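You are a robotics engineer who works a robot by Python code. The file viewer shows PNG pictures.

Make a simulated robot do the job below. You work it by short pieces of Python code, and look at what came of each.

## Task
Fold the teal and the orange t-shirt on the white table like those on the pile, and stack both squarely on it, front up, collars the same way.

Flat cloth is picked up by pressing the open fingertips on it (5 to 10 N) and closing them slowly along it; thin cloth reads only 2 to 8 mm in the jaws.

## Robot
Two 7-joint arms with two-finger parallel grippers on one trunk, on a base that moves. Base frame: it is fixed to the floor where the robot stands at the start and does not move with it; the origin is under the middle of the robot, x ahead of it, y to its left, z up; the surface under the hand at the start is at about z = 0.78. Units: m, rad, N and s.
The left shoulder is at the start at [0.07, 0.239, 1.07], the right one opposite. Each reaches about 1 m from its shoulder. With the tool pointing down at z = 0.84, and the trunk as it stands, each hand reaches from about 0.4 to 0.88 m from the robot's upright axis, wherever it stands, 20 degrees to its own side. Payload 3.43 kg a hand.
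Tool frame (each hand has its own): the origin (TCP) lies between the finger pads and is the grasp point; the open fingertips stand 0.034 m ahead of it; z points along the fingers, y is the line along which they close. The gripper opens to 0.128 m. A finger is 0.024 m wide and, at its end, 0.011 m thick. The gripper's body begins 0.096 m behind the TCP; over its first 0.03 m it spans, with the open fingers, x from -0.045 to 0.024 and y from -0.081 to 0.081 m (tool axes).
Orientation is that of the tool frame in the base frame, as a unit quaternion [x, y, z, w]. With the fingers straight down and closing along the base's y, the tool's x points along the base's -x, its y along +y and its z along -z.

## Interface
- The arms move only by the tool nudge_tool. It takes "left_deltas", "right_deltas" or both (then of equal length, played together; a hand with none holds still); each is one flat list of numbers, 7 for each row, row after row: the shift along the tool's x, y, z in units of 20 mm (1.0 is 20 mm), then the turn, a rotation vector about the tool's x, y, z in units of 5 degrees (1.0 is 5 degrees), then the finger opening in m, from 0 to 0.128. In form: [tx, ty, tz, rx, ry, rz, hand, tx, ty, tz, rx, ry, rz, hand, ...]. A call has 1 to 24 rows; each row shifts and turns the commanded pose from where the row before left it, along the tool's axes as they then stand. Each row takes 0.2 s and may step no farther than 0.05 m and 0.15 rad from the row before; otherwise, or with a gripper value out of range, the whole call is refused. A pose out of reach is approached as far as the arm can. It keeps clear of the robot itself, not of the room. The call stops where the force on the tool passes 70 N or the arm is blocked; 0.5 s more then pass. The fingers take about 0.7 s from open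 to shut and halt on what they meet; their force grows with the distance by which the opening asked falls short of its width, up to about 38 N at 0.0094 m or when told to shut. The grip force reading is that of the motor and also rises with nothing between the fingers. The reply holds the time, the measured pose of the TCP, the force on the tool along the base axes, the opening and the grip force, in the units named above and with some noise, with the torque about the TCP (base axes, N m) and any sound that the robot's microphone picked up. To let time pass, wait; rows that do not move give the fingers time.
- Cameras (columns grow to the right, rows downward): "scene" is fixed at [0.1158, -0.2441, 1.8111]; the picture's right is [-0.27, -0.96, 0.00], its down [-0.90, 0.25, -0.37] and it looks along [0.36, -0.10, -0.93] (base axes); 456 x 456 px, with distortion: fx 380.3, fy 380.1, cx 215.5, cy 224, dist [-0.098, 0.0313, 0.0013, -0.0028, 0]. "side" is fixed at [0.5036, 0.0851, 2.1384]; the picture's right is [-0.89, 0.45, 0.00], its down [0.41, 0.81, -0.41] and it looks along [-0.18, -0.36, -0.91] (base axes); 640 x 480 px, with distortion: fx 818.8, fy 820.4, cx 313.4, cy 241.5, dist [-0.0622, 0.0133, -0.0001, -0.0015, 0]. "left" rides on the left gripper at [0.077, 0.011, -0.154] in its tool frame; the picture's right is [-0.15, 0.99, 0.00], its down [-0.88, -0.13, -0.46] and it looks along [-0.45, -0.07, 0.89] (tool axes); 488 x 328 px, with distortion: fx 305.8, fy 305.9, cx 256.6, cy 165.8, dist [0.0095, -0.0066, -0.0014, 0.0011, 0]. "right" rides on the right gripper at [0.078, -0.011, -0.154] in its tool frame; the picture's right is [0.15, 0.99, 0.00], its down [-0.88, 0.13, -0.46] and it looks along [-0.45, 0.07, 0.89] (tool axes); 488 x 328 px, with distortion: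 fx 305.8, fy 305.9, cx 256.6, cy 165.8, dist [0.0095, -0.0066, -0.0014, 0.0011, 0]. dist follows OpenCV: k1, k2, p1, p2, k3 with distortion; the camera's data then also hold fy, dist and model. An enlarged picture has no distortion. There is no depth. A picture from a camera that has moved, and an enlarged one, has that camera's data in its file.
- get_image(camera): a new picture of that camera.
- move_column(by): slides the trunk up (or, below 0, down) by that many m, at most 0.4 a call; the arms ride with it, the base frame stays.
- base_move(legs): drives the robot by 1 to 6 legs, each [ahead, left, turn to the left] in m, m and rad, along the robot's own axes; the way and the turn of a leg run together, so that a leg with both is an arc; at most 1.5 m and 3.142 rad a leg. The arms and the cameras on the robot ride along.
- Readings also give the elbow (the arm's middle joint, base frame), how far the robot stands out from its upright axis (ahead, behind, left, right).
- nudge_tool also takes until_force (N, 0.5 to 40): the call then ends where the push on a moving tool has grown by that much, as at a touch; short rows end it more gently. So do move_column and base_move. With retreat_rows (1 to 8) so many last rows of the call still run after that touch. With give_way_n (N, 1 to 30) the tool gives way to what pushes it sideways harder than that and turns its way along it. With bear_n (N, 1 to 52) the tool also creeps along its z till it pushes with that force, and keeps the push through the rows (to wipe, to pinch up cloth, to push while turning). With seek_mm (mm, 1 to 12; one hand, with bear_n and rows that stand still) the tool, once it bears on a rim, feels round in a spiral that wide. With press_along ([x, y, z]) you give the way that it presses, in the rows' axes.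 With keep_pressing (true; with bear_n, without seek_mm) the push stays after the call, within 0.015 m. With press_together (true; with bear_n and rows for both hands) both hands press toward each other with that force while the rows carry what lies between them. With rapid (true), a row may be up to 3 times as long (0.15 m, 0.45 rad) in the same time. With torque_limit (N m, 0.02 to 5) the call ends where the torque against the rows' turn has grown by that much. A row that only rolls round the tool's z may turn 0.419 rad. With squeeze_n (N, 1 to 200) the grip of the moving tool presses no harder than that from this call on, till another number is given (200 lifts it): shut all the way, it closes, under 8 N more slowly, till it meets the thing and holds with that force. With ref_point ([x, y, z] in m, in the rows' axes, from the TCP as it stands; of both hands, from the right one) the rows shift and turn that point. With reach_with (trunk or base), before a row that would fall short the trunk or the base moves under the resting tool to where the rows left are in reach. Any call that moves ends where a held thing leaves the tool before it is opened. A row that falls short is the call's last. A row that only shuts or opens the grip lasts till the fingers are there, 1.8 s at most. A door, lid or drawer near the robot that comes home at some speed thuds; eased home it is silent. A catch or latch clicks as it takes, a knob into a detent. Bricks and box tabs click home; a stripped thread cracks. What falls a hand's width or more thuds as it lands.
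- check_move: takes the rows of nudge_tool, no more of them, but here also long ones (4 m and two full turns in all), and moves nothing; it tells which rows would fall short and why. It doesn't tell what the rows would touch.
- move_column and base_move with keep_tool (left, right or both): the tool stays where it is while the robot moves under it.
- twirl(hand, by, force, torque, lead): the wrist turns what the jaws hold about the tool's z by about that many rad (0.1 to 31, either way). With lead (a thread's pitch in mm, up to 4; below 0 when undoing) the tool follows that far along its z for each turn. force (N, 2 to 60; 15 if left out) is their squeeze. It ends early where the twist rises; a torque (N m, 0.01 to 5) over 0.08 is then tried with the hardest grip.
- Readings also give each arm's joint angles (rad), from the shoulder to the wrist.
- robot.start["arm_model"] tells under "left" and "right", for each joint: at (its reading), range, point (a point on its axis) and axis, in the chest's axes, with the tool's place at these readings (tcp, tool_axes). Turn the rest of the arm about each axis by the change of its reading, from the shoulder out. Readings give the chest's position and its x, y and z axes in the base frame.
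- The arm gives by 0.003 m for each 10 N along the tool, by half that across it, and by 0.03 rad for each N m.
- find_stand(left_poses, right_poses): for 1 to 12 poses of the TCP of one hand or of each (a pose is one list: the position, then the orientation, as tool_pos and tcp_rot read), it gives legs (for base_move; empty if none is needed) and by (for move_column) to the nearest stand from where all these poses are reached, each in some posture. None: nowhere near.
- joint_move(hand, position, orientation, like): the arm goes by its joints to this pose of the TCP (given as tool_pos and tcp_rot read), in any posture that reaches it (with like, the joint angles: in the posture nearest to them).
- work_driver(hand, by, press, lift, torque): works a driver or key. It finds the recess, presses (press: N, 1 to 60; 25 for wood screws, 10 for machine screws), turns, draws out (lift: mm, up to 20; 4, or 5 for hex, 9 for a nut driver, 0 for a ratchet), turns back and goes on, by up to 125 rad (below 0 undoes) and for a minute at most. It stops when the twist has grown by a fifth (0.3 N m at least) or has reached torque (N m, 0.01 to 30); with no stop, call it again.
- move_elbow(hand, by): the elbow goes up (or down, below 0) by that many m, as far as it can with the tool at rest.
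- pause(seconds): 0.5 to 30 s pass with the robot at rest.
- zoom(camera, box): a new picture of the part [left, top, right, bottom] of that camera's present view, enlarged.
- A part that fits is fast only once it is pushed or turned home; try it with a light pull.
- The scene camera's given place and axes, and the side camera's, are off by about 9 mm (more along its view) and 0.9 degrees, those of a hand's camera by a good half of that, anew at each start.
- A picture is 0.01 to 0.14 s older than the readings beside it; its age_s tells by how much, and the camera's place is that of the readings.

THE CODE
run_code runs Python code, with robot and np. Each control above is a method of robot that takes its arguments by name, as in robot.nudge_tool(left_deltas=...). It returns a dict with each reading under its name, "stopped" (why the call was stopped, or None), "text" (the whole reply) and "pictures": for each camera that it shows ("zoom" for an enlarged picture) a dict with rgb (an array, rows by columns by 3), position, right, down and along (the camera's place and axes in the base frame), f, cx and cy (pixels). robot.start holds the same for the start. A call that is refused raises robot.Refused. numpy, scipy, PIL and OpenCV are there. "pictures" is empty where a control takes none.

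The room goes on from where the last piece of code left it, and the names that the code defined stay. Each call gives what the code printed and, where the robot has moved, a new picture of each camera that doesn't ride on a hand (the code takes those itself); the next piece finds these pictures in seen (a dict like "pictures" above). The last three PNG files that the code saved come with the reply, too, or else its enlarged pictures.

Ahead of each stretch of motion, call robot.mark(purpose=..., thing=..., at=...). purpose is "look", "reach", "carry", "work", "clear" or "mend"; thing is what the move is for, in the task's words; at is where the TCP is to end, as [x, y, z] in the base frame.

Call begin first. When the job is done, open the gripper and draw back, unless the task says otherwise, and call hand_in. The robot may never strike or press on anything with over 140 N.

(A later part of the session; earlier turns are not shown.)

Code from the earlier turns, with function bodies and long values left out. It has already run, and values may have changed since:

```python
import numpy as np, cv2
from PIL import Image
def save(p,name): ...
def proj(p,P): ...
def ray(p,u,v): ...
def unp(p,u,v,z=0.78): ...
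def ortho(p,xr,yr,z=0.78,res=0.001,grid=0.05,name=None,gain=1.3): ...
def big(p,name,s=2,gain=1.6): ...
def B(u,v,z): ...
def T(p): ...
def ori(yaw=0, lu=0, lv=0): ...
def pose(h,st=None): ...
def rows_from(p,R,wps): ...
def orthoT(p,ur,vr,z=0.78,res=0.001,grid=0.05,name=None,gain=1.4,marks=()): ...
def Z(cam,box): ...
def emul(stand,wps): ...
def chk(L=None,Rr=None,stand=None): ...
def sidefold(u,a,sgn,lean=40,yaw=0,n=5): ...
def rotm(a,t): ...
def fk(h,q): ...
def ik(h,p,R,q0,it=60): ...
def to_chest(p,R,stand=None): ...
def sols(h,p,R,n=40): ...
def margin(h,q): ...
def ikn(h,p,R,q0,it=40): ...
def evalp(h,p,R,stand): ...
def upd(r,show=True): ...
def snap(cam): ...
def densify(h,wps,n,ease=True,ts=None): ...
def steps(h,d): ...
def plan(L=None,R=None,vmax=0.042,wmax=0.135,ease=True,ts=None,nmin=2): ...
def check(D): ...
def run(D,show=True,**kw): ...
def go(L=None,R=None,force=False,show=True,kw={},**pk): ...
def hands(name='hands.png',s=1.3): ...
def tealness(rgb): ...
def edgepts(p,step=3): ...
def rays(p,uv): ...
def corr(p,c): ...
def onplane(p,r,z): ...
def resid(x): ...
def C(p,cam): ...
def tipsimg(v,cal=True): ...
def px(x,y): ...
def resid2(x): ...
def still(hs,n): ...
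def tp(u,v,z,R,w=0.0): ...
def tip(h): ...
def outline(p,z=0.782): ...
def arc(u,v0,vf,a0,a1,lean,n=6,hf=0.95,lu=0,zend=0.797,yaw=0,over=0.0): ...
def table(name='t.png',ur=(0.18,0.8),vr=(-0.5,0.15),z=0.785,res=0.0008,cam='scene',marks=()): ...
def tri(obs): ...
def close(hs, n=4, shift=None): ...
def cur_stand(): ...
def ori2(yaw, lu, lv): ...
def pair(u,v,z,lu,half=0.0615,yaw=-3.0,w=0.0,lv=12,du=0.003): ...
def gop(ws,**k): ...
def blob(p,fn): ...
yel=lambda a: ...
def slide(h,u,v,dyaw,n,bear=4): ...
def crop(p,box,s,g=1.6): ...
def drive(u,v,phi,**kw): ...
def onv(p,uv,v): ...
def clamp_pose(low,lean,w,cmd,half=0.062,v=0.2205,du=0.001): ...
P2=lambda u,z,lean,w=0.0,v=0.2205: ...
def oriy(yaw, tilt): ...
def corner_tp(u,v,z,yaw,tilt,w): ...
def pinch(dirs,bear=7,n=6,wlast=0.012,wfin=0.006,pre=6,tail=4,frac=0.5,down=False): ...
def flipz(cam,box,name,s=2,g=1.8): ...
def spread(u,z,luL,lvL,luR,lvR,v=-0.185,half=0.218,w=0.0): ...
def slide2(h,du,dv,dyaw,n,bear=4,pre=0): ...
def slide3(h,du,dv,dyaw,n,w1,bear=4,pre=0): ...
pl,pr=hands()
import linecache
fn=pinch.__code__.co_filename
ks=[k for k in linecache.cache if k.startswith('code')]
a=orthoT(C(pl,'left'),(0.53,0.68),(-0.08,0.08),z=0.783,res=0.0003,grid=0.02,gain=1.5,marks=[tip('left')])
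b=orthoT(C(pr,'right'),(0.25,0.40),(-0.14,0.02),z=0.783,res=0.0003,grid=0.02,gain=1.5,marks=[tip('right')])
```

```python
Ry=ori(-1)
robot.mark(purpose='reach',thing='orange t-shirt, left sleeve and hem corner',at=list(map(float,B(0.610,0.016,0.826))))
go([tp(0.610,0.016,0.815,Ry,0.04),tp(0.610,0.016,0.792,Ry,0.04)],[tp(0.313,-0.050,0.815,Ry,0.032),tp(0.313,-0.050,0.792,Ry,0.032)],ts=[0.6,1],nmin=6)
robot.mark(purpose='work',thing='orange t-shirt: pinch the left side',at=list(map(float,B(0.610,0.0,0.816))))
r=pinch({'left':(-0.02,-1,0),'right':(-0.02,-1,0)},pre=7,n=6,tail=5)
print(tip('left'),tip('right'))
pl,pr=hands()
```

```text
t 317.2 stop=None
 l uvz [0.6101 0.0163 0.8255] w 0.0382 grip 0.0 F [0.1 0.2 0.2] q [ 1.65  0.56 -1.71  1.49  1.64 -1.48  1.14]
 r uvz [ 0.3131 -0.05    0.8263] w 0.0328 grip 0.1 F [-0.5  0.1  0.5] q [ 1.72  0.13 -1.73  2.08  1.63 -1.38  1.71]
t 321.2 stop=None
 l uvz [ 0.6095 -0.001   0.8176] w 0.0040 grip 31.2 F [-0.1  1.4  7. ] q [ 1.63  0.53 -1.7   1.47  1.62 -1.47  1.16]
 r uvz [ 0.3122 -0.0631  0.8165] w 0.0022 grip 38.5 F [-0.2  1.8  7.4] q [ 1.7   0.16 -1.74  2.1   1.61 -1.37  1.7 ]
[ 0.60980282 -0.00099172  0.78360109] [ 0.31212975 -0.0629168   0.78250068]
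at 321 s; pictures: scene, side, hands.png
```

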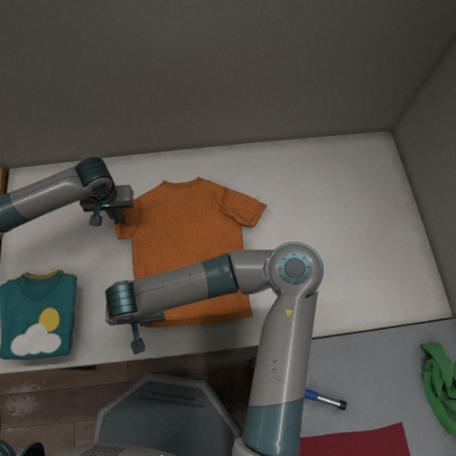

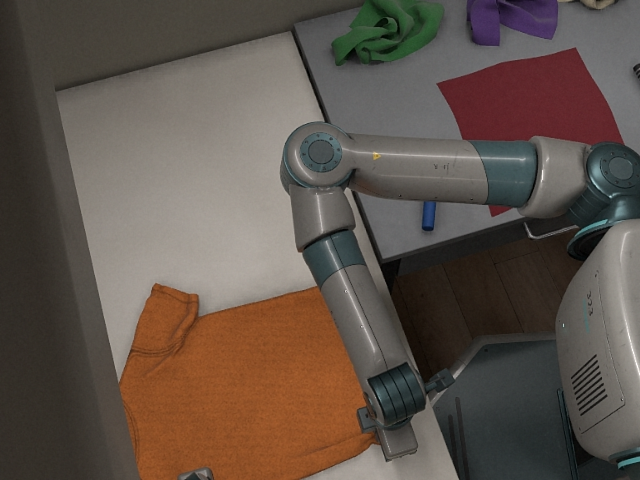

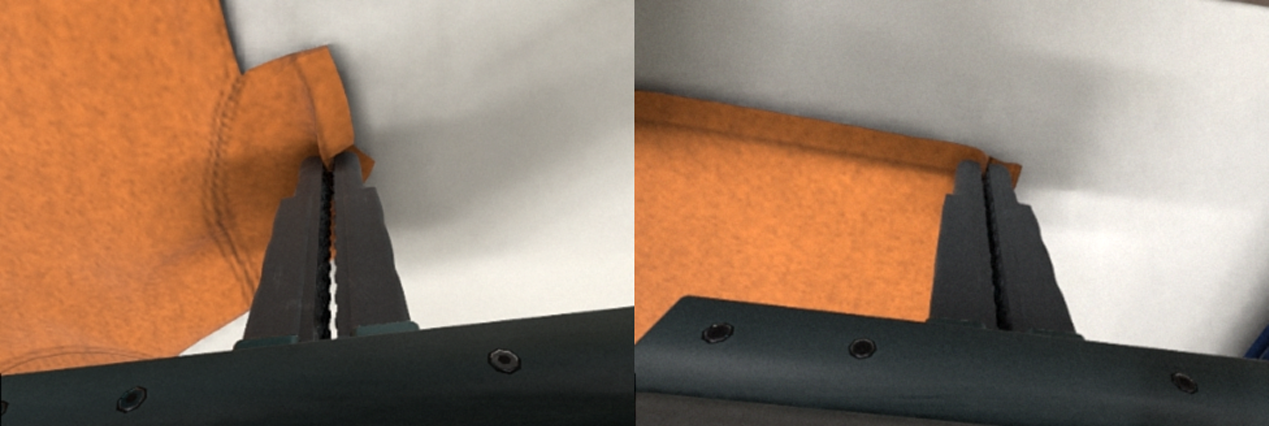

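```python
robot.mark(purpose='work',thing='orange t-shirt: fold the left side in',at=list(map(float,B(0.60,-0.195,0.83))))
go([tp(0.610,-0.006,0.806,ori(-1,-1,-3),0),tp(0.6095,-0.022,0.829,ori(-1,-3,-8),0)],[tp(0.312,-0.066,0.796,ori(-1,0,-6),0),tp(0.312,-0.073,0.804,ori(-1,0,-15),0)],vmax=0.014)
pl,pr=hands()
```

```text
t 323.3 stop=None
 l uvz [ 0.6079 -0.0273  0.8593] w 0.0036 grip 30.8 F [ 0.4 -0.   0.2] q [ 1.71  0.41 -1.72  1.42  1.61 -1.61  1.23]
 r uvz [ 0.3122 -0.0819  0.8339] w 0.0022 grip 37.5 F [0.7 0.1 0.5] q [ 1.64  0.36 -1.66  2.2   1.58 -1.23  1.6 ]
  off left [ 0.0001 -0.0006 -0.0033] 0.2
at 323 s; pictures: scene, side, hands.png
```

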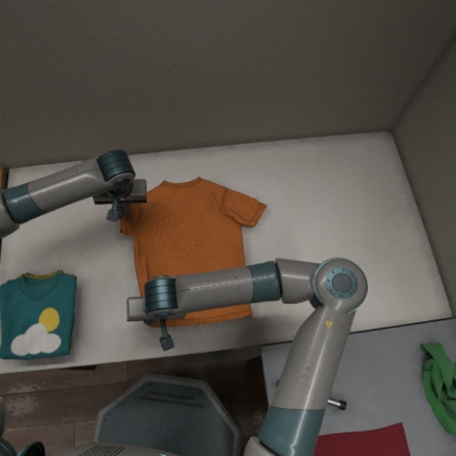

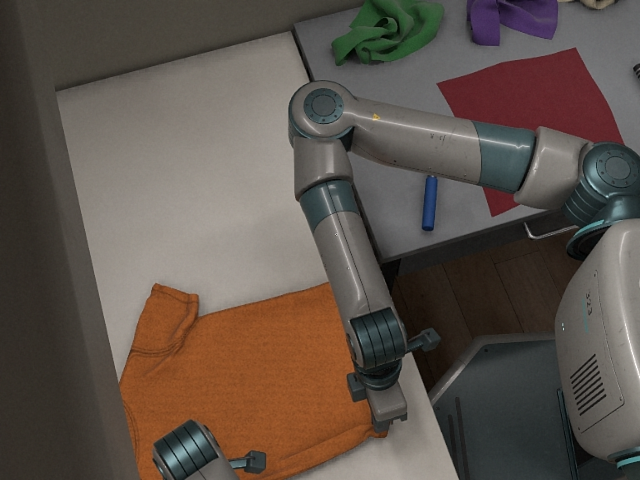

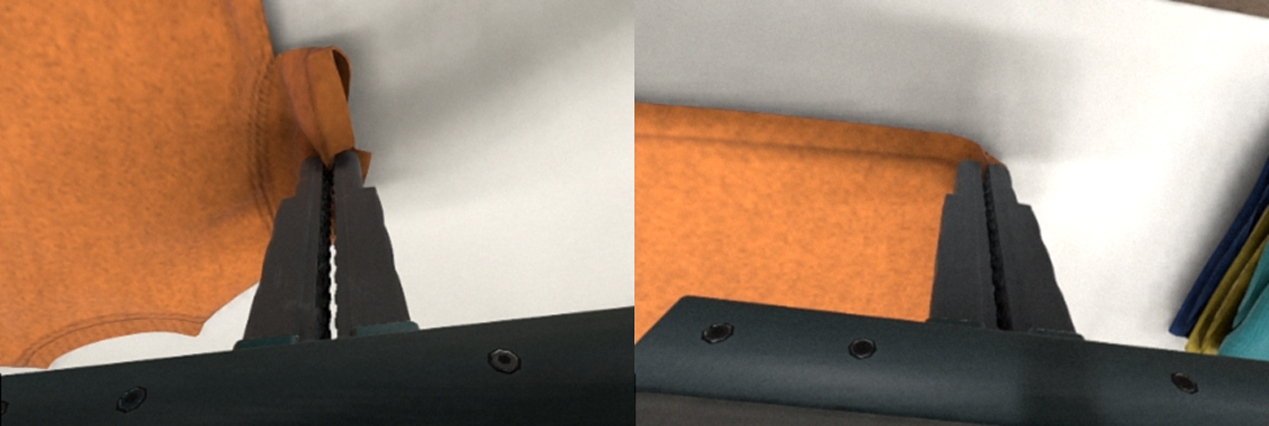

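```python
Lw=[tp(0.609,-0.069,0.852,ori(-1,-8,-18),0),tp(0.608,-0.128,0.848,ori(-1,-14,-28),0),tp(0.607,-0.177,0.817,ori(-1,-18,-35),0)]
Rw=[tp(0.3115,-0.086,0.807,ori(-1,0,-30),0),tp(0.311,-0.100,0.807,ori(-1,0,-45),0),tp(0.311,-0.112,0.803,ori(-1,0,-52),0)]
go(Lw,Rw,ts=[0.33,0.67,1],vmax=0.025,nmin=10)
pl,pr=hands(); zz=table(ur=(0.22,0.8),vr=(-0.5,0.12),res=0.0007,marks=[tip('left'),tip('right')])
zs=C(Z('side',[100,260,440,480]),'side')
orthoT(zs,(0.2,0.75),(-0.48,0.05),z=0.784,res=0.0007,name='a.png',marks=[tip('left'),tip('right')],gain=1.6);
```

```text
t 326.7 stop=None
 l uvz [ 0.5977 -0.1964  0.843 ] w 0.0036 grip 31.2 F [ 1.  -0.   1.8] q [ 1.66 -0.25 -1.94  0.79  1.42 -1.83  1.21]
 r uvz [ 0.3112 -0.1391  0.8245] w 0.0022 grip 38.4 F [2.1 0.8 0.9] q [ 1.27  0.82 -1.49  2.2   1.82 -0.78  0.94]
at 327 s; pictures: scene, side, hands.png, t.png, a.png
```

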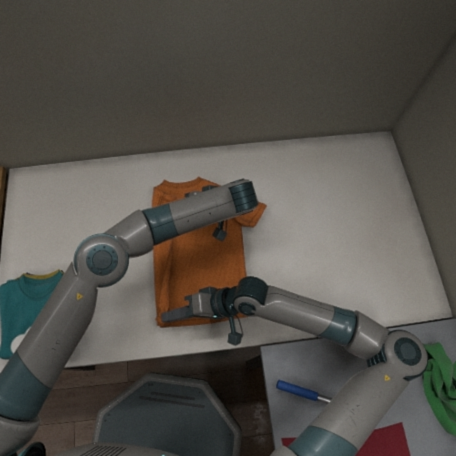

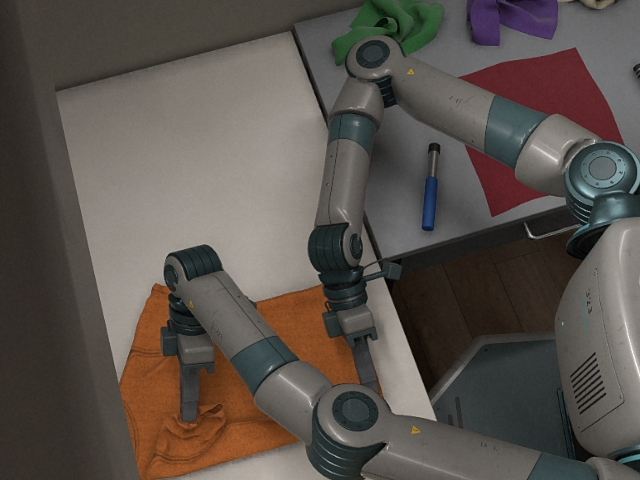

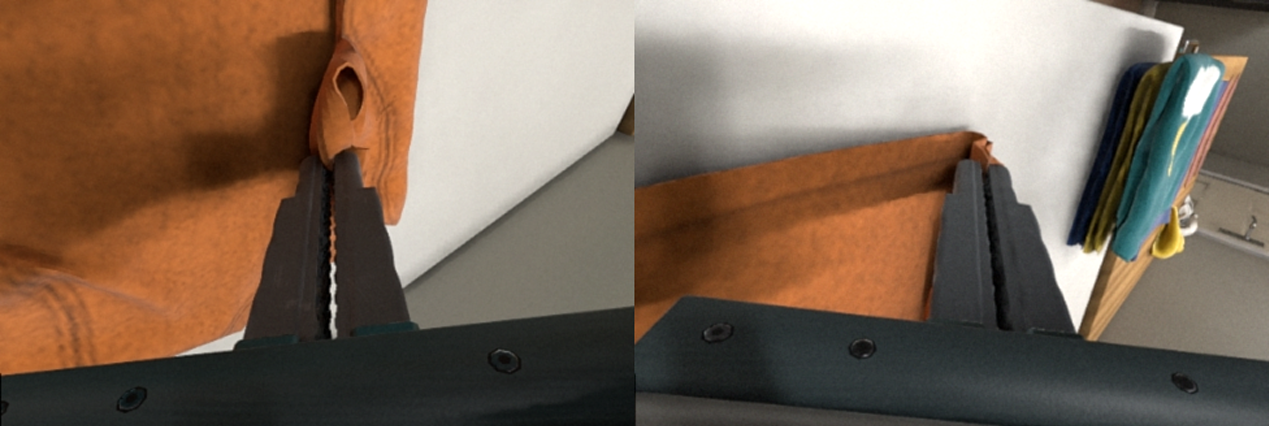

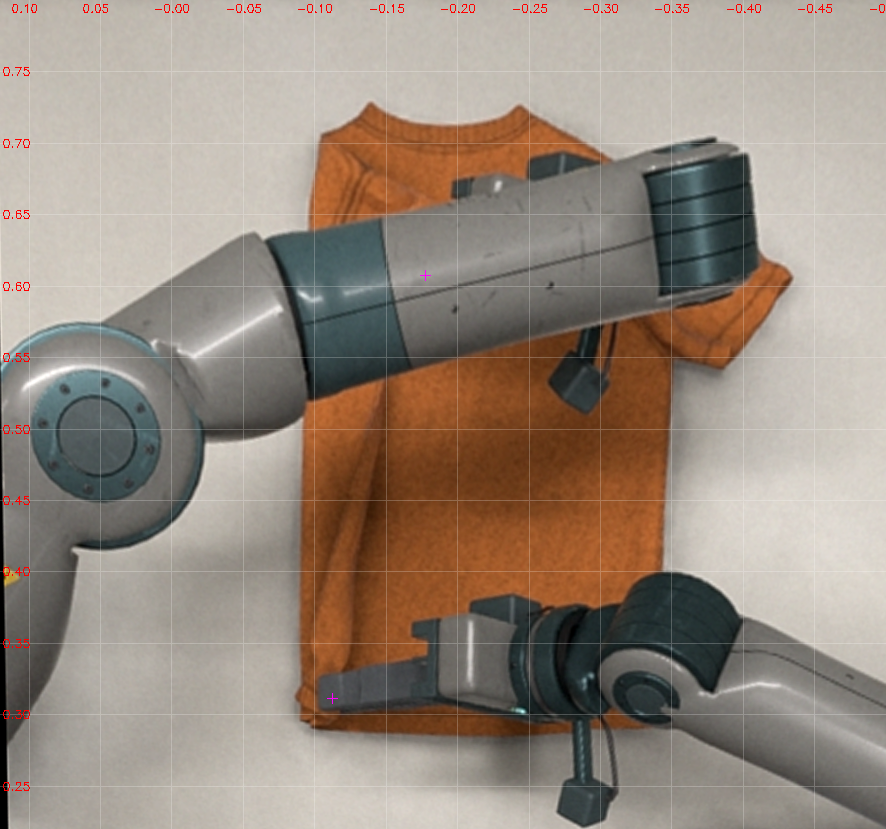

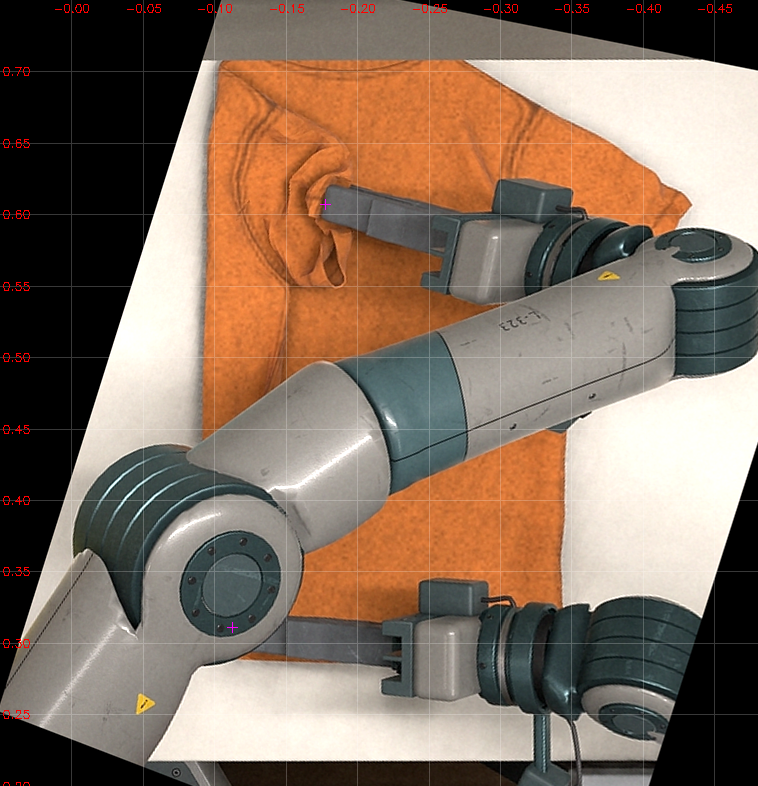

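```python
Rl=ori(-1,-18,-35); Rr=ori(-1,0,-52)
go([tp(0.607,-0.188,0.806,Rl,0)],[tp(0.311,-0.121,0.800,Rr,0)],vmax=0.008,show=False)
robot.mark(purpose='clear',thing='orange t-shirt',at=list(map(float,B(0.42,-0.02,0.95))))
go([tp(0.607,-0.190,0.811,Rl,0.026),tp(0.60,-0.200,0.855,Rl,0.032),tp(0.44,-0.02,0.92,ori(0,-5,0),0.032)],
   [tp(0.311,-0.125,0.808,Rr,0.022),tp(0.311,-0.145,0.85,Rr,0.03),tp(0.54,-0.45,0.89,ori(0,-8,-8),0.04)],ts=[0.2,0.38,1],nmin=16)
pl,pr=hands(); zz=table(ur=(0.22,0.8),vr=(-0.5,0.12),res=0.0007)
sz=flipz('side',[100,260,440,480],'s.png',s=1.5,g=1.4)
```

```text
t 332.1 stop=None
 l uvz [ 0.4375 -0.0198  0.9547] w 0.0306 grip 0.0 F [-0.3 -0.5 -0.2] q [ 1.83  0.58 -1.55  2.04  1.75 -1.64  1.7 ]
 r uvz [ 0.5341 -0.4564  0.9219] w 0.0396 grip 0.0 F [-0.2 -0.9  0.4] q [ 1.69  0.72 -1.54  1.37  1.71 -1.52  0.42]
at 332 s; pictures: scene, side, hands.png, t.png, s.png
```

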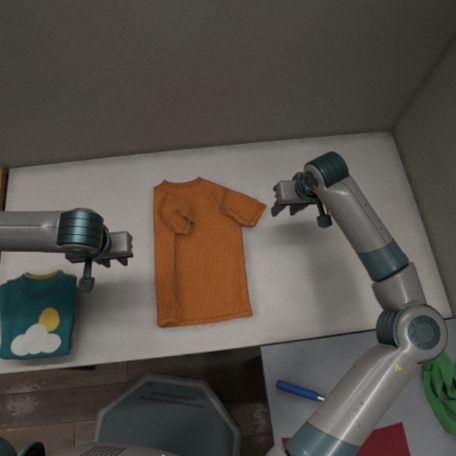

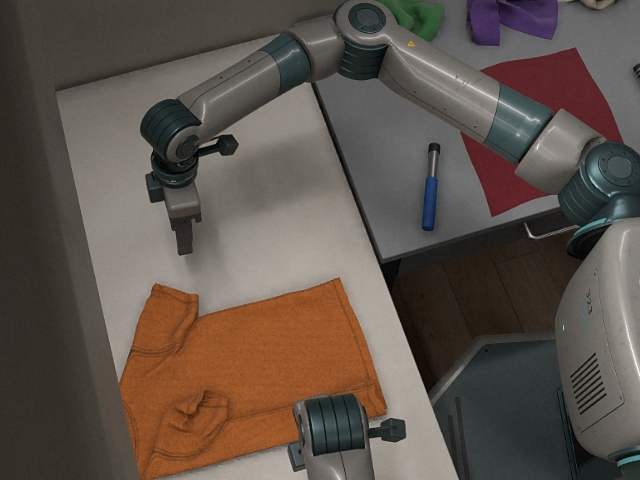

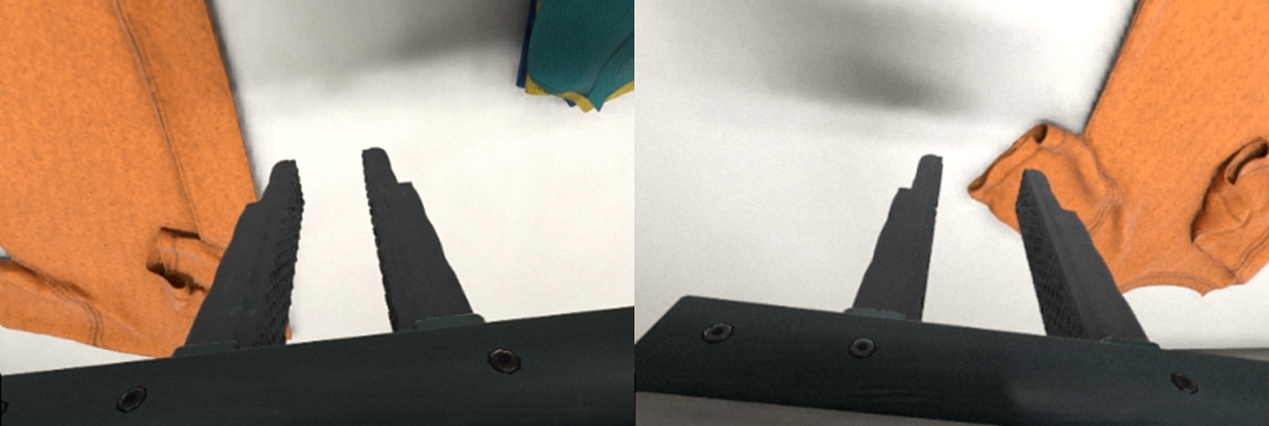

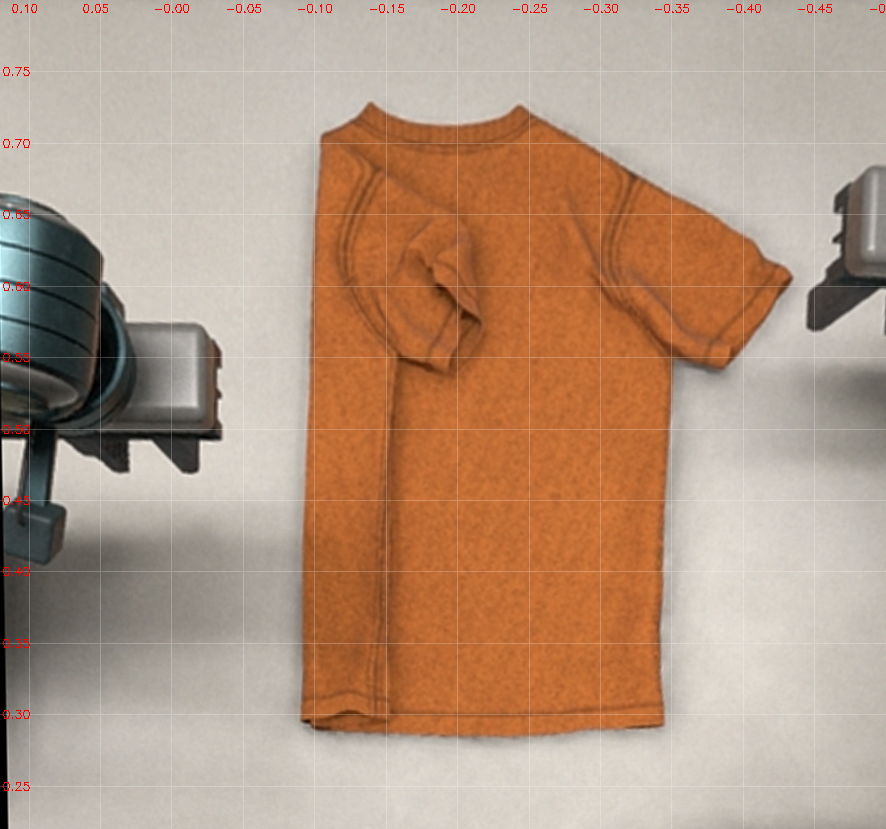

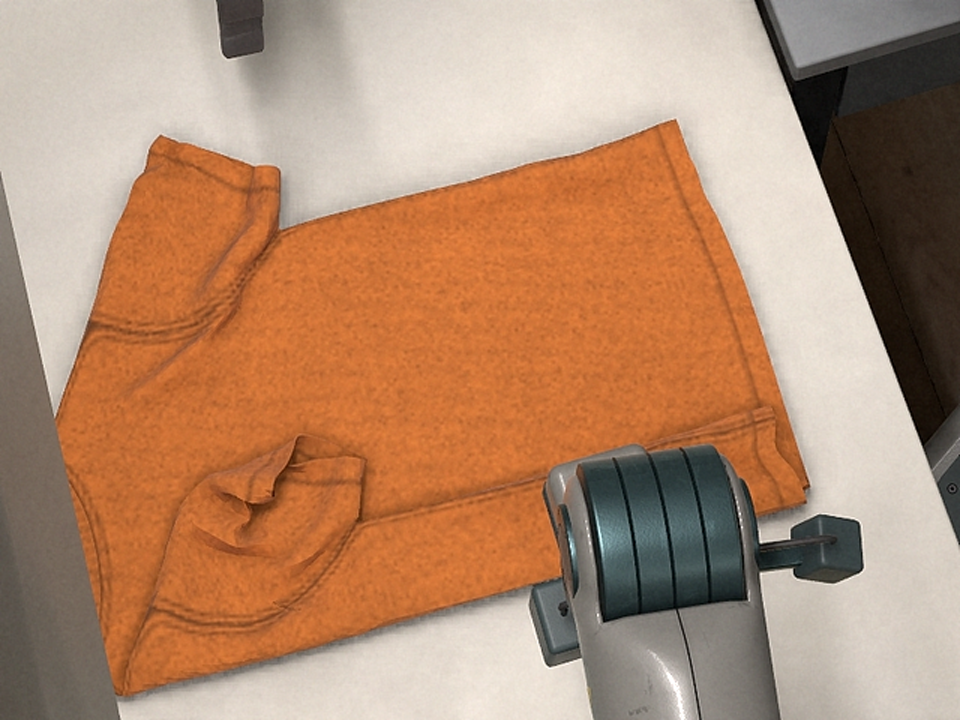

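```python
za=flipz('side',[155,375,245,460],'a.png',s=1.4,g=1.5)
zb=flipz('left',[80,150,200,270],'b.png',s=1.6,g=1.5)
zc=flipz('right',[400,85,488,220],'c.png',s=1.8,g=1.5)
print(za['rgb'].shape,zb['rgb'].shape,zc['rgb'].shape)
```

```text
(480, 640, 3) (327, 488, 3) (327, 488, 3)
at 332 s; pictures: a.png, b.png, c.png
```

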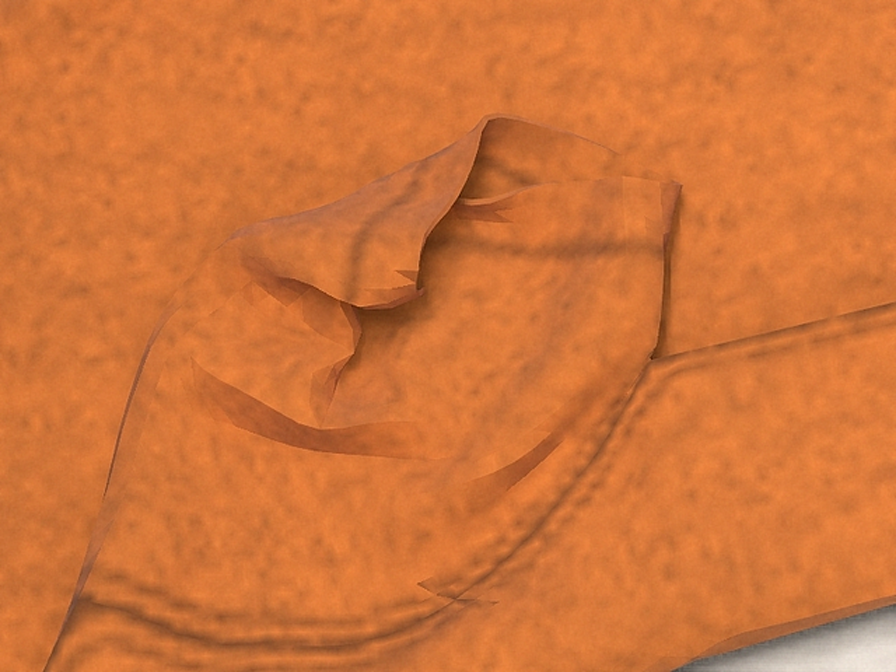

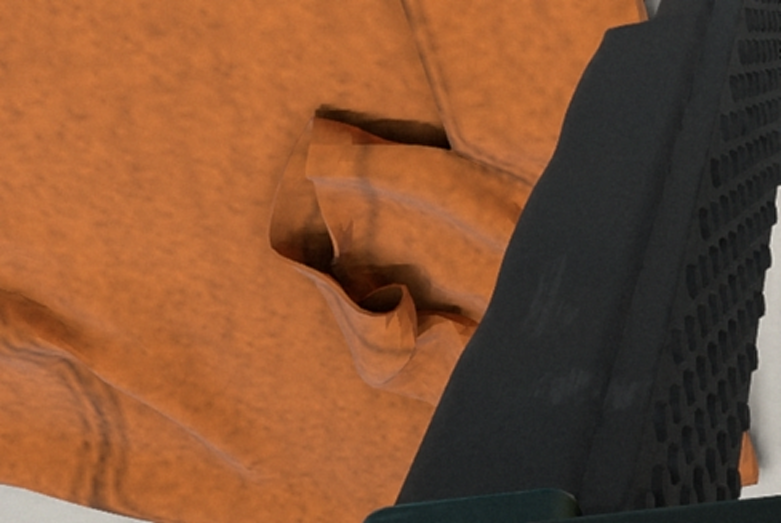

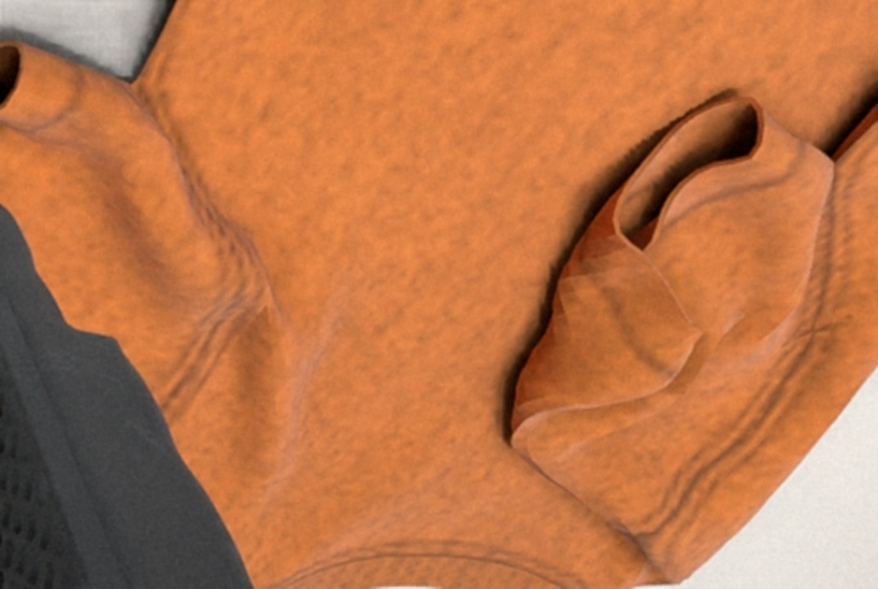

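```python
A=lambda x,y:(za,(x/1.4,y/1.4)); Bq=lambda x,y:(zb,(x/1.6,y/1.6)); Cq=lambda x,y:(zc,(x/1.8,y/1.8))
print('tip',tri([A(422,292),Bq(405,287),Cq(700,332)]))
print('apex',tri([A(487,117),Bq(270,248),Cq(617,222)]))
print('root',tri([A(235,235),Bq(378,388),Cq(513,440)]))
print('lowcuff top',tri([A(675,183),Bq(312,145),Cq(760,108)]))
print('armpit',tri([A(653,358),Bq(452,150),Cq(833,160)]))
print('tip edge',tri([A(355,305),Cq(668,387)]))
print('inner edge',tri([A(457,200),Bq(335,262),Cq(648,245)]))
orthoT(za,(0.53,0.68),(-0.25,-0.10),z=0.805,res=0.0002,grid=0.01,gain=1.5,name='a.png');
```

```text
tip (array([ 0.5927, -0.1826,  0.8027]), [0.0005, 0.0035, 0.0038])
apex (array([ 0.5708, -0.2167,  0.7968]), [0.0004, 0.0014, 0.0011])
root (array([ 0.6331, -0.2092,  0.7966]), [0.0057, 0.0019, 0.0068])
lowcuff top (array([ 0.5381, -0.1924,  0.7943]), [0.0023, 0.003, 0.0016])
armpit (array([ 0.5509, -0.1583,  0.7899]), [0.0008, 0.0011, 0.0006])
tip edge (array([ 0.6086, -0.1843,  0.8081]), [0.0031, 0.0031])
inner edge (array([ 0.5798, -0.2015,  0.7948]), [0.0012, 0.0018, 0.0029])
at 332 s; pictures: a.png
```

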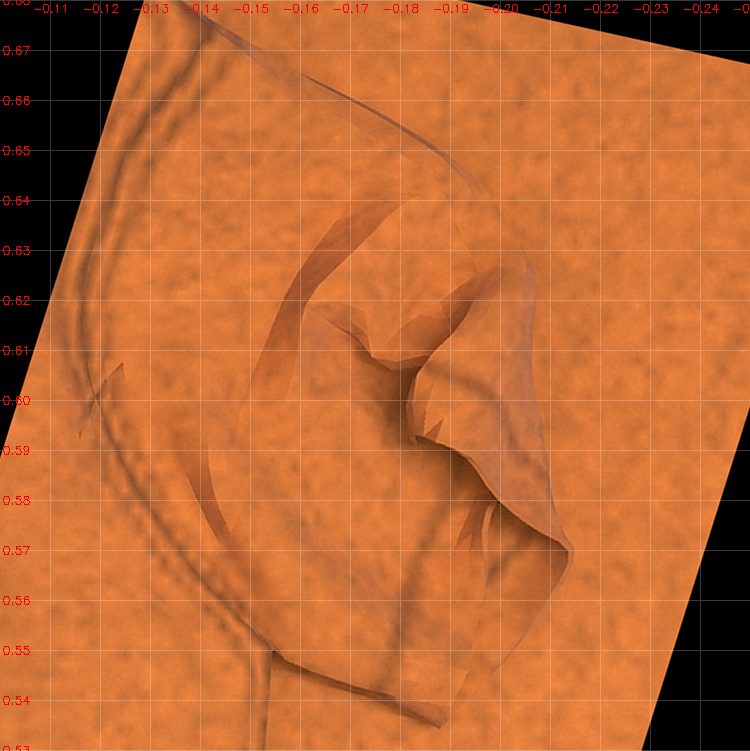

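```python
Rm=ori(0,-5,0)
robot.mark(purpose='mend',thing='orange t-shirt: turn out the left sleeve tip',at=list(map(float,B(0.592,-0.204,0.833))))
go([tp(0.57,-0.17,0.865,Rm,0.055),tp(0.595,-0.203,0.83,Rm,0.06),tp(0.595,-0.203,0.801,Rm,0.06)],None,ts=[0.55,0.8,1],nmin=10)
print(tip('left'))
pl,pr=hands()
zb=flipz('left',[200,40,400,200],'b.png',s=1.6,g=1.5)
zc=flipz('right',[390,70,488,230],'c.png',s=1.8,g=1.5)
```

```text
t 334.8 stop=None
 l uvz [ 0.592  -0.2028  0.8338] w 0.0608 grip 0.1 F [-0.1 -0.3  0.4] q [ 1.62  0.1  -1.65  1.16  1.57 -1.5   1.3 ]
 r uvz [ 0.5341 -0.4564  0.9219] w 0.0396 grip 0.1 F [-0.4 -1.   0.9] q [ 1.7   0.72 -1.53  1.37  1.71 -1.52  0.42]
[ 0.59474358 -0.20267     0.79990888]
at 335 s; pictures: scene, side, hands.png, b.png, c.png
```

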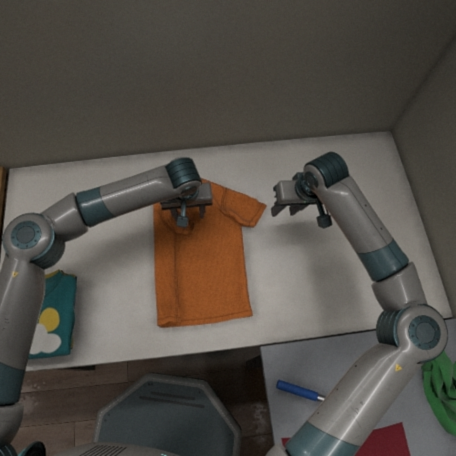

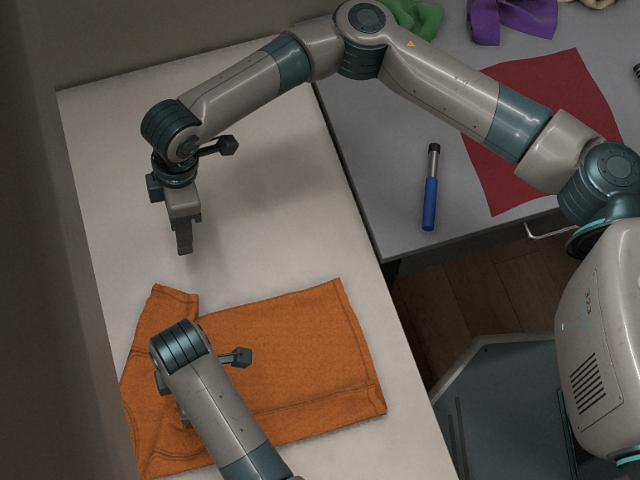

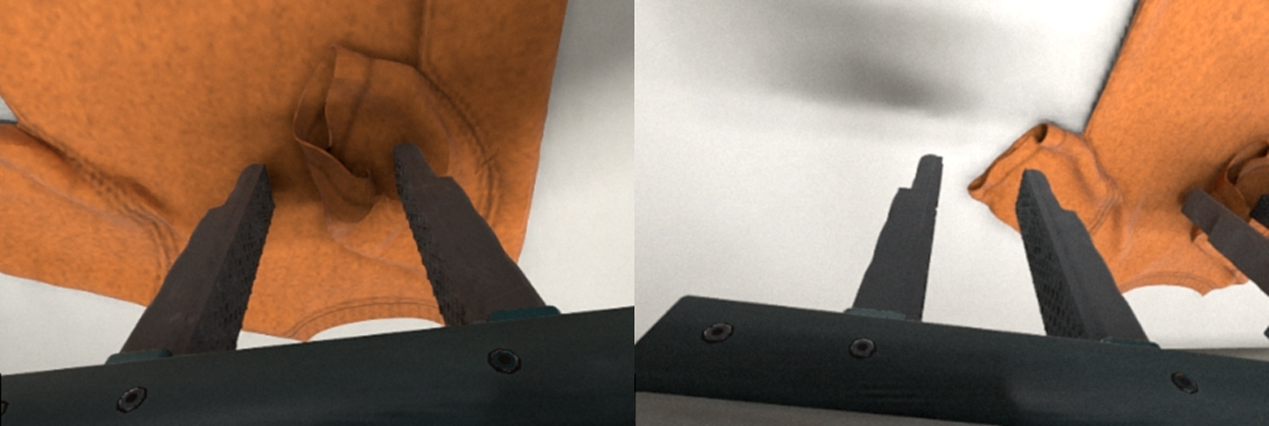

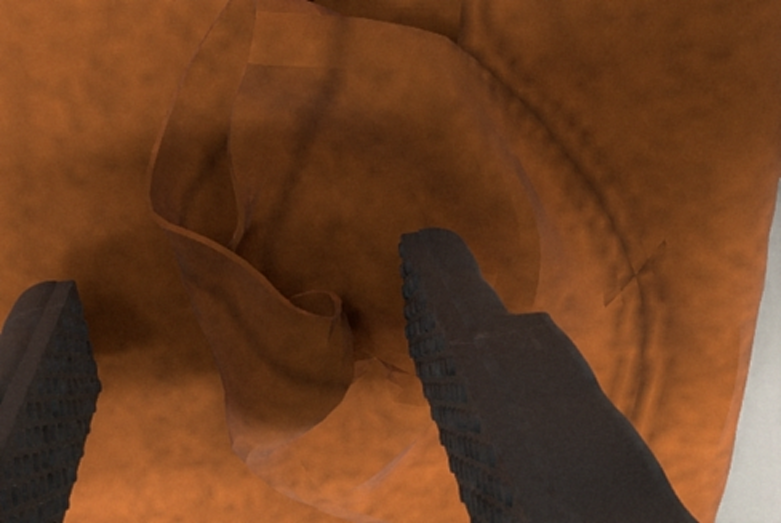

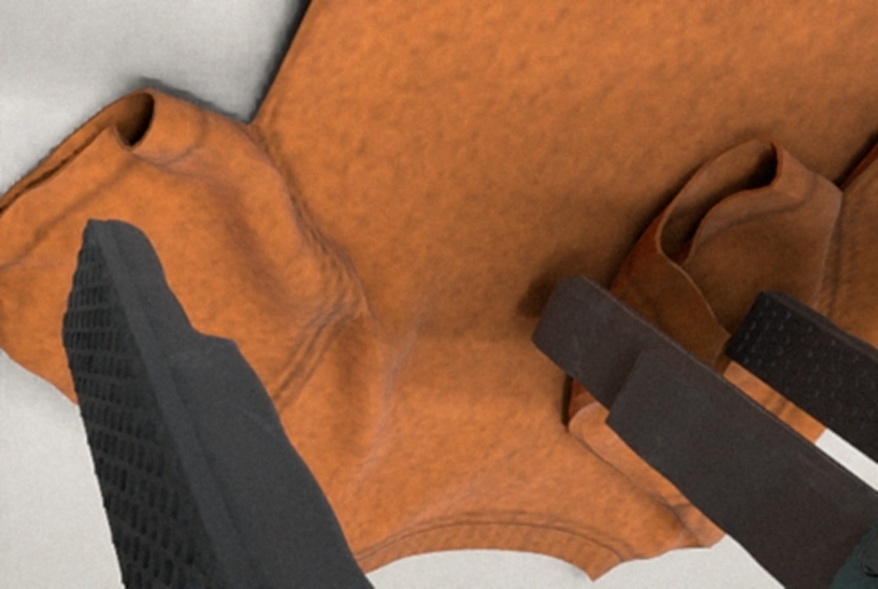

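```python
go([tp(0.600,-0.211,0.7985,Rm,0.06),tp(0.601,-0.222,0.801,Rm,0.06),tp(0.603,-0.238,0.806,Rm,0.06),tp(0.604,-0.258,0.806,Rm,0.06)],None,vmax=0.011,nmin=7)
print(tip('left'))
pl,pr=hands()
zb=flipz('left',[200,40,440,220],'b.png',s=1.6,g=1.5)
zc=flipz('right',[370,70,488,230],'c.png',s=1.8,g=1.5)
```

```text
t 336.8 stop=None
 l uvz [ 0.6015 -0.258   0.8402] w 0.0608 grip 0.0 F [-0.3 -0.   0.5] q [ 1.61 -0.06 -1.63  0.91  1.56 -1.51  1.21]
 r uvz [ 0.5341 -0.4563  0.9219] w 0.0396 grip 0.1 F [-0.2 -0.5  0.8] q [ 1.7   0.72 -1.54  1.37  1.71 -1.52  0.42]
[ 0.60442229 -0.25819267  0.80632816]
at 337 s; pictures: scene, side, hands.png, b.png, c.png
```

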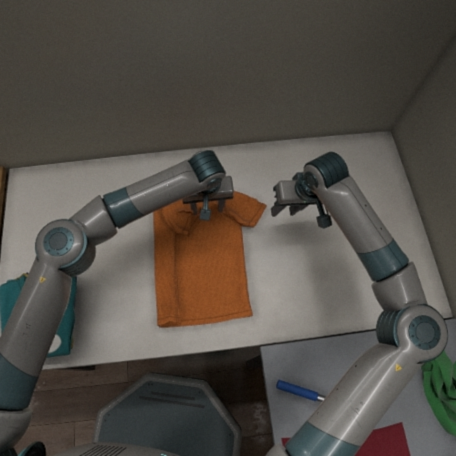

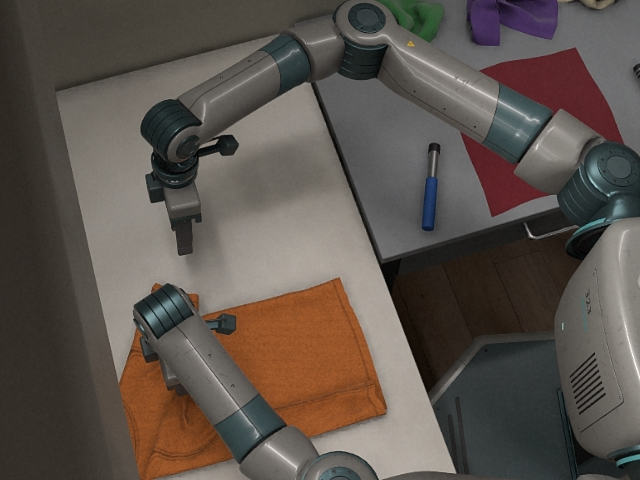

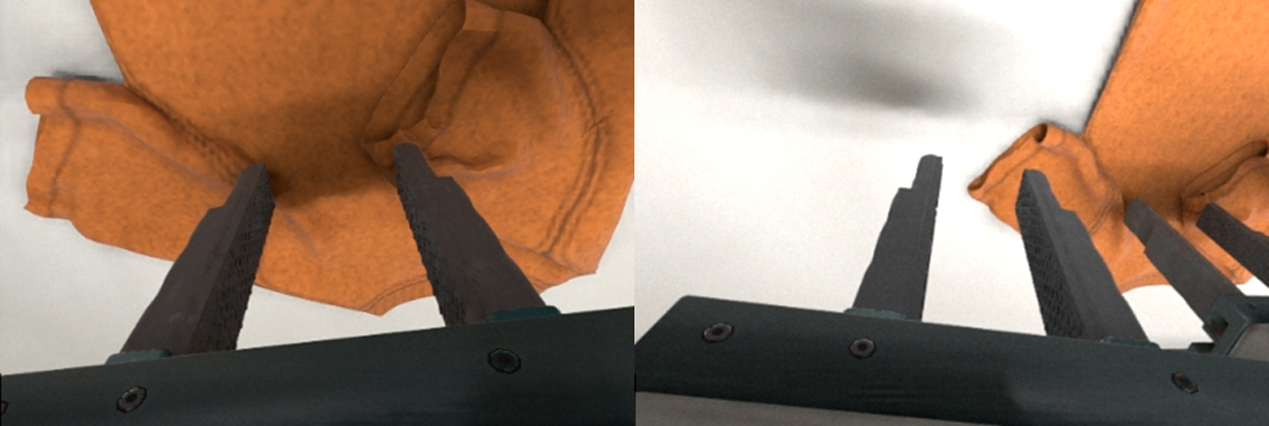

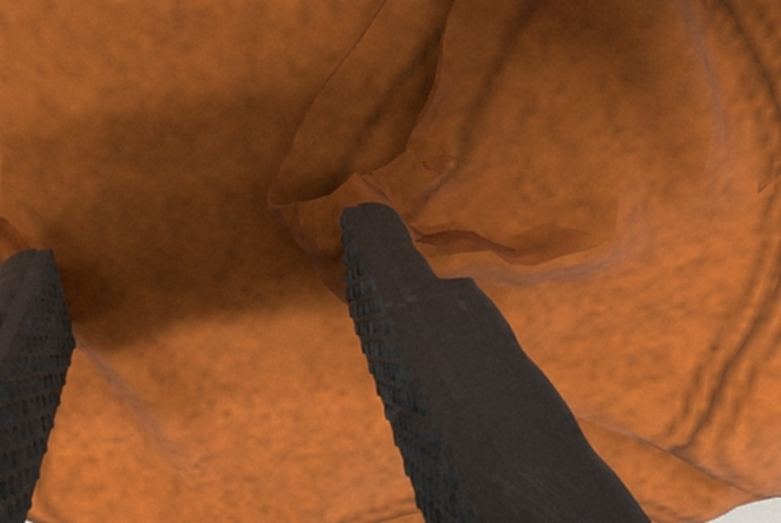

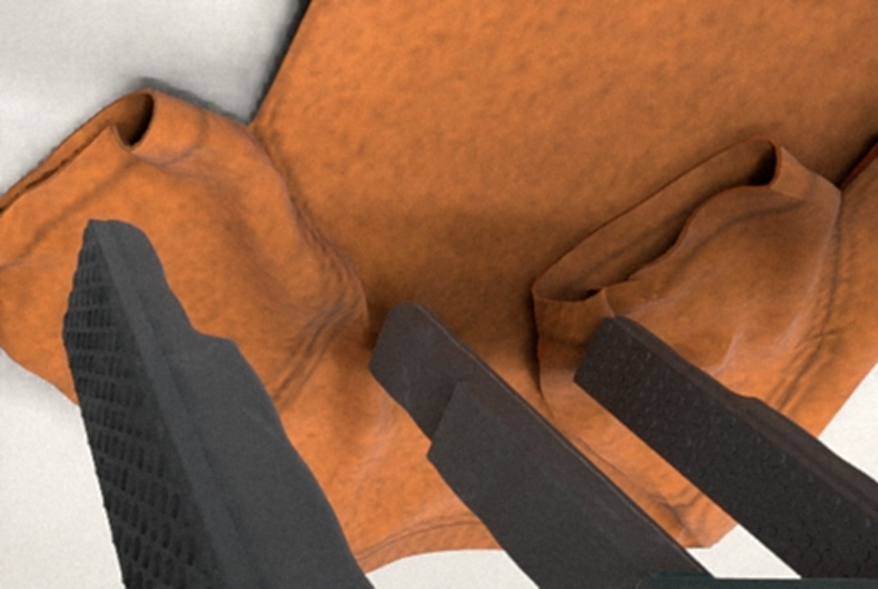

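```python
Ry=ori(-1)
robot.mark(purpose='reach',thing='orange t-shirt, right sleeve and hem corner',at=list(map(float,B(0.603,-0.398,0.826))))
go([tp(0.604,-0.268,0.812,Rm,0.06),tp(0.58,-0.275,0.85,Rm,0.055),tp(0.40,-0.29,0.865,ori(-1,-2,0),0.036),tp(0.305,-0.318,0.83,Ry,0.032)],
   [tp(0.54,-0.455,0.89,ori(0,-8,-8),0.04),tp(0.545,-0.46,0.89,ori(0,-8,-8),0.04),tp(0.59,-0.44,0.87,ori(-1,-4,-4),0.04),tp(0.603,-0.398,0.83,Ry,0.04)],ts=[0.12,0.28,0.7,1],nmin=12)
pl,pr=hands()
a=orthoT(C(pl,'left'),(0.25,0.40),(-0.39,-0.23),z=0.783,res=0.0003,grid=0.02,gain=1.5,marks=[tip('left')])
b=orthoT(C(pr,'right'),(0.52,0.67),(-0.46,-0.30),z=0.785,res=0.0003,grid=0.02,gain=1.5,marks=[tip('right')])
Image.fromarray(np.hstack([a[:500,:530],b[:500,:530]])).save('a.png')
zz=table(ur=(0.22,0.8),vr=(-0.5,0.0),res=0.0007)
```

```text
t 340.7 stop=None
 l uvz [ 0.3047 -0.3187  0.8636] w 0.0317 grip 0.1 F [-0.   0.1  0.1] q [ 1.68 -0.16 -1.59  1.58  1.67 -1.53  1.96]
 r uvz [ 0.603  -0.3972  0.8633] w 0.0396 grip 0.1 F [-0.8 -0.4  0.8] q [ 1.65  0.39 -1.63  1.    1.64 -1.58  0.38]
at 341 s; pictures: scene, side, hands.png, a.png, t.png
```

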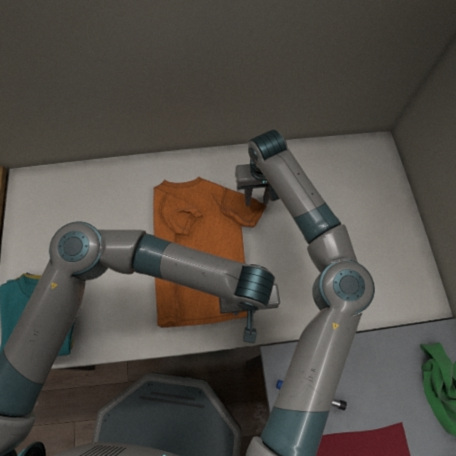

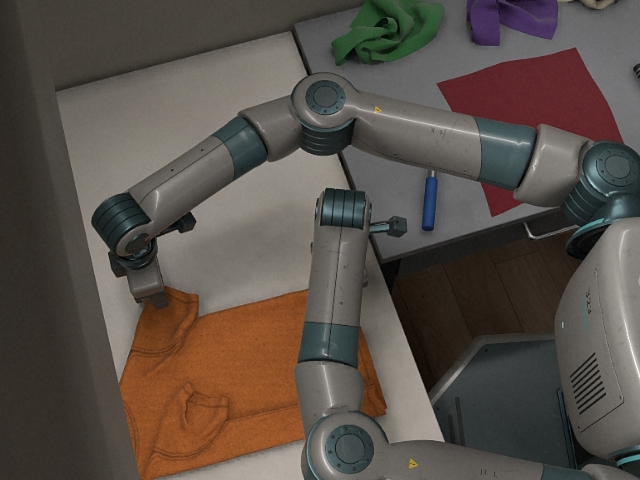

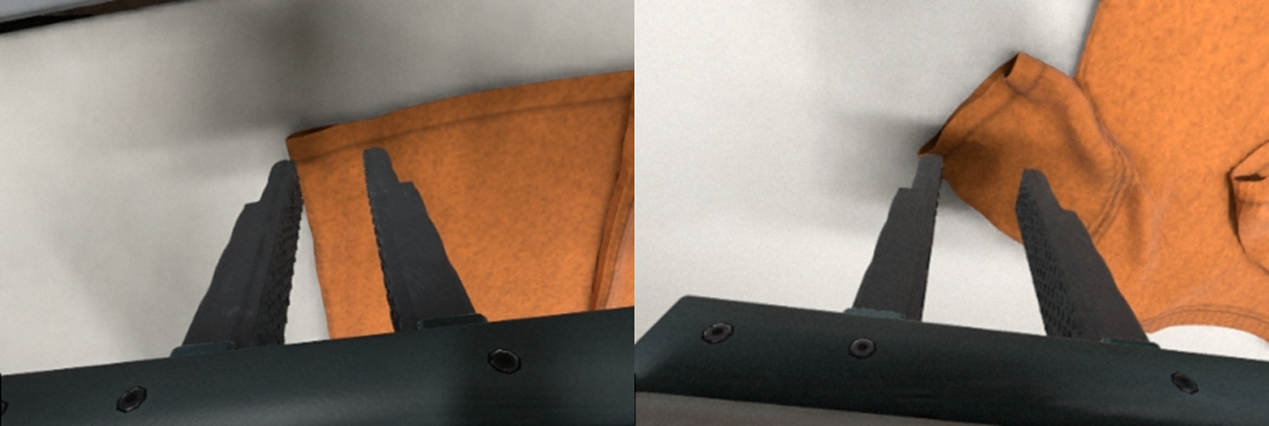

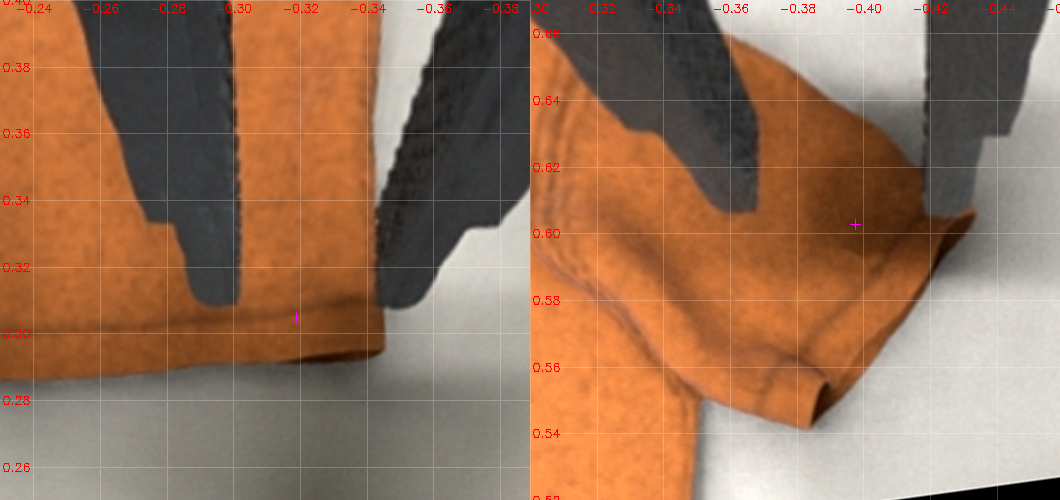

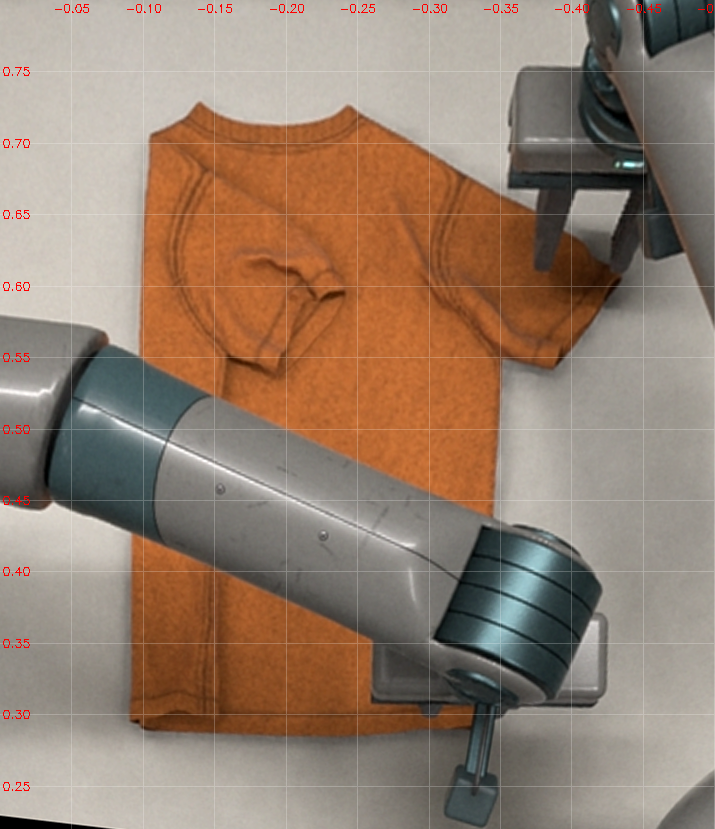

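```python
go([tp(0.307,-0.317,0.792,Ry,0.032)],[tp(0.604,-0.397,0.792,Ry,0.04)],nmin=4,show=False)
robot.mark(purpose='work',thing='orange t-shirt: pinch the right side',at=list(map(float,B(0.604,-0.38,0.816))))
r=pinch({'left':(0.02,1,0),'right':(0.02,1,0)},pre=7,n=6,tail=5)
print(tip('left'),tip('right'))
pl,pr=hands()
```

```text
t 346.6 stop=None
 l uvz [ 0.3074 -0.3046  0.817 ] w 0.0025 grip 28.3 F [-0.2 -1.9  6.3] q [ 1.61 -0.14 -1.65  1.61  1.6  -1.49  1.97]
 r uvz [ 0.6042 -0.3812  0.8168] w 0.0032 grip 27.2 F [-0.7 -0.3  7.1] q [ 1.58  0.38 -1.62  1.03  1.6  -1.52  0.43]
[ 0.30750414 -0.30446833  0.78300034] [ 0.60446276 -0.38108508  0.78280136]
at 347 s; pictures: scene, side, hands.png
```

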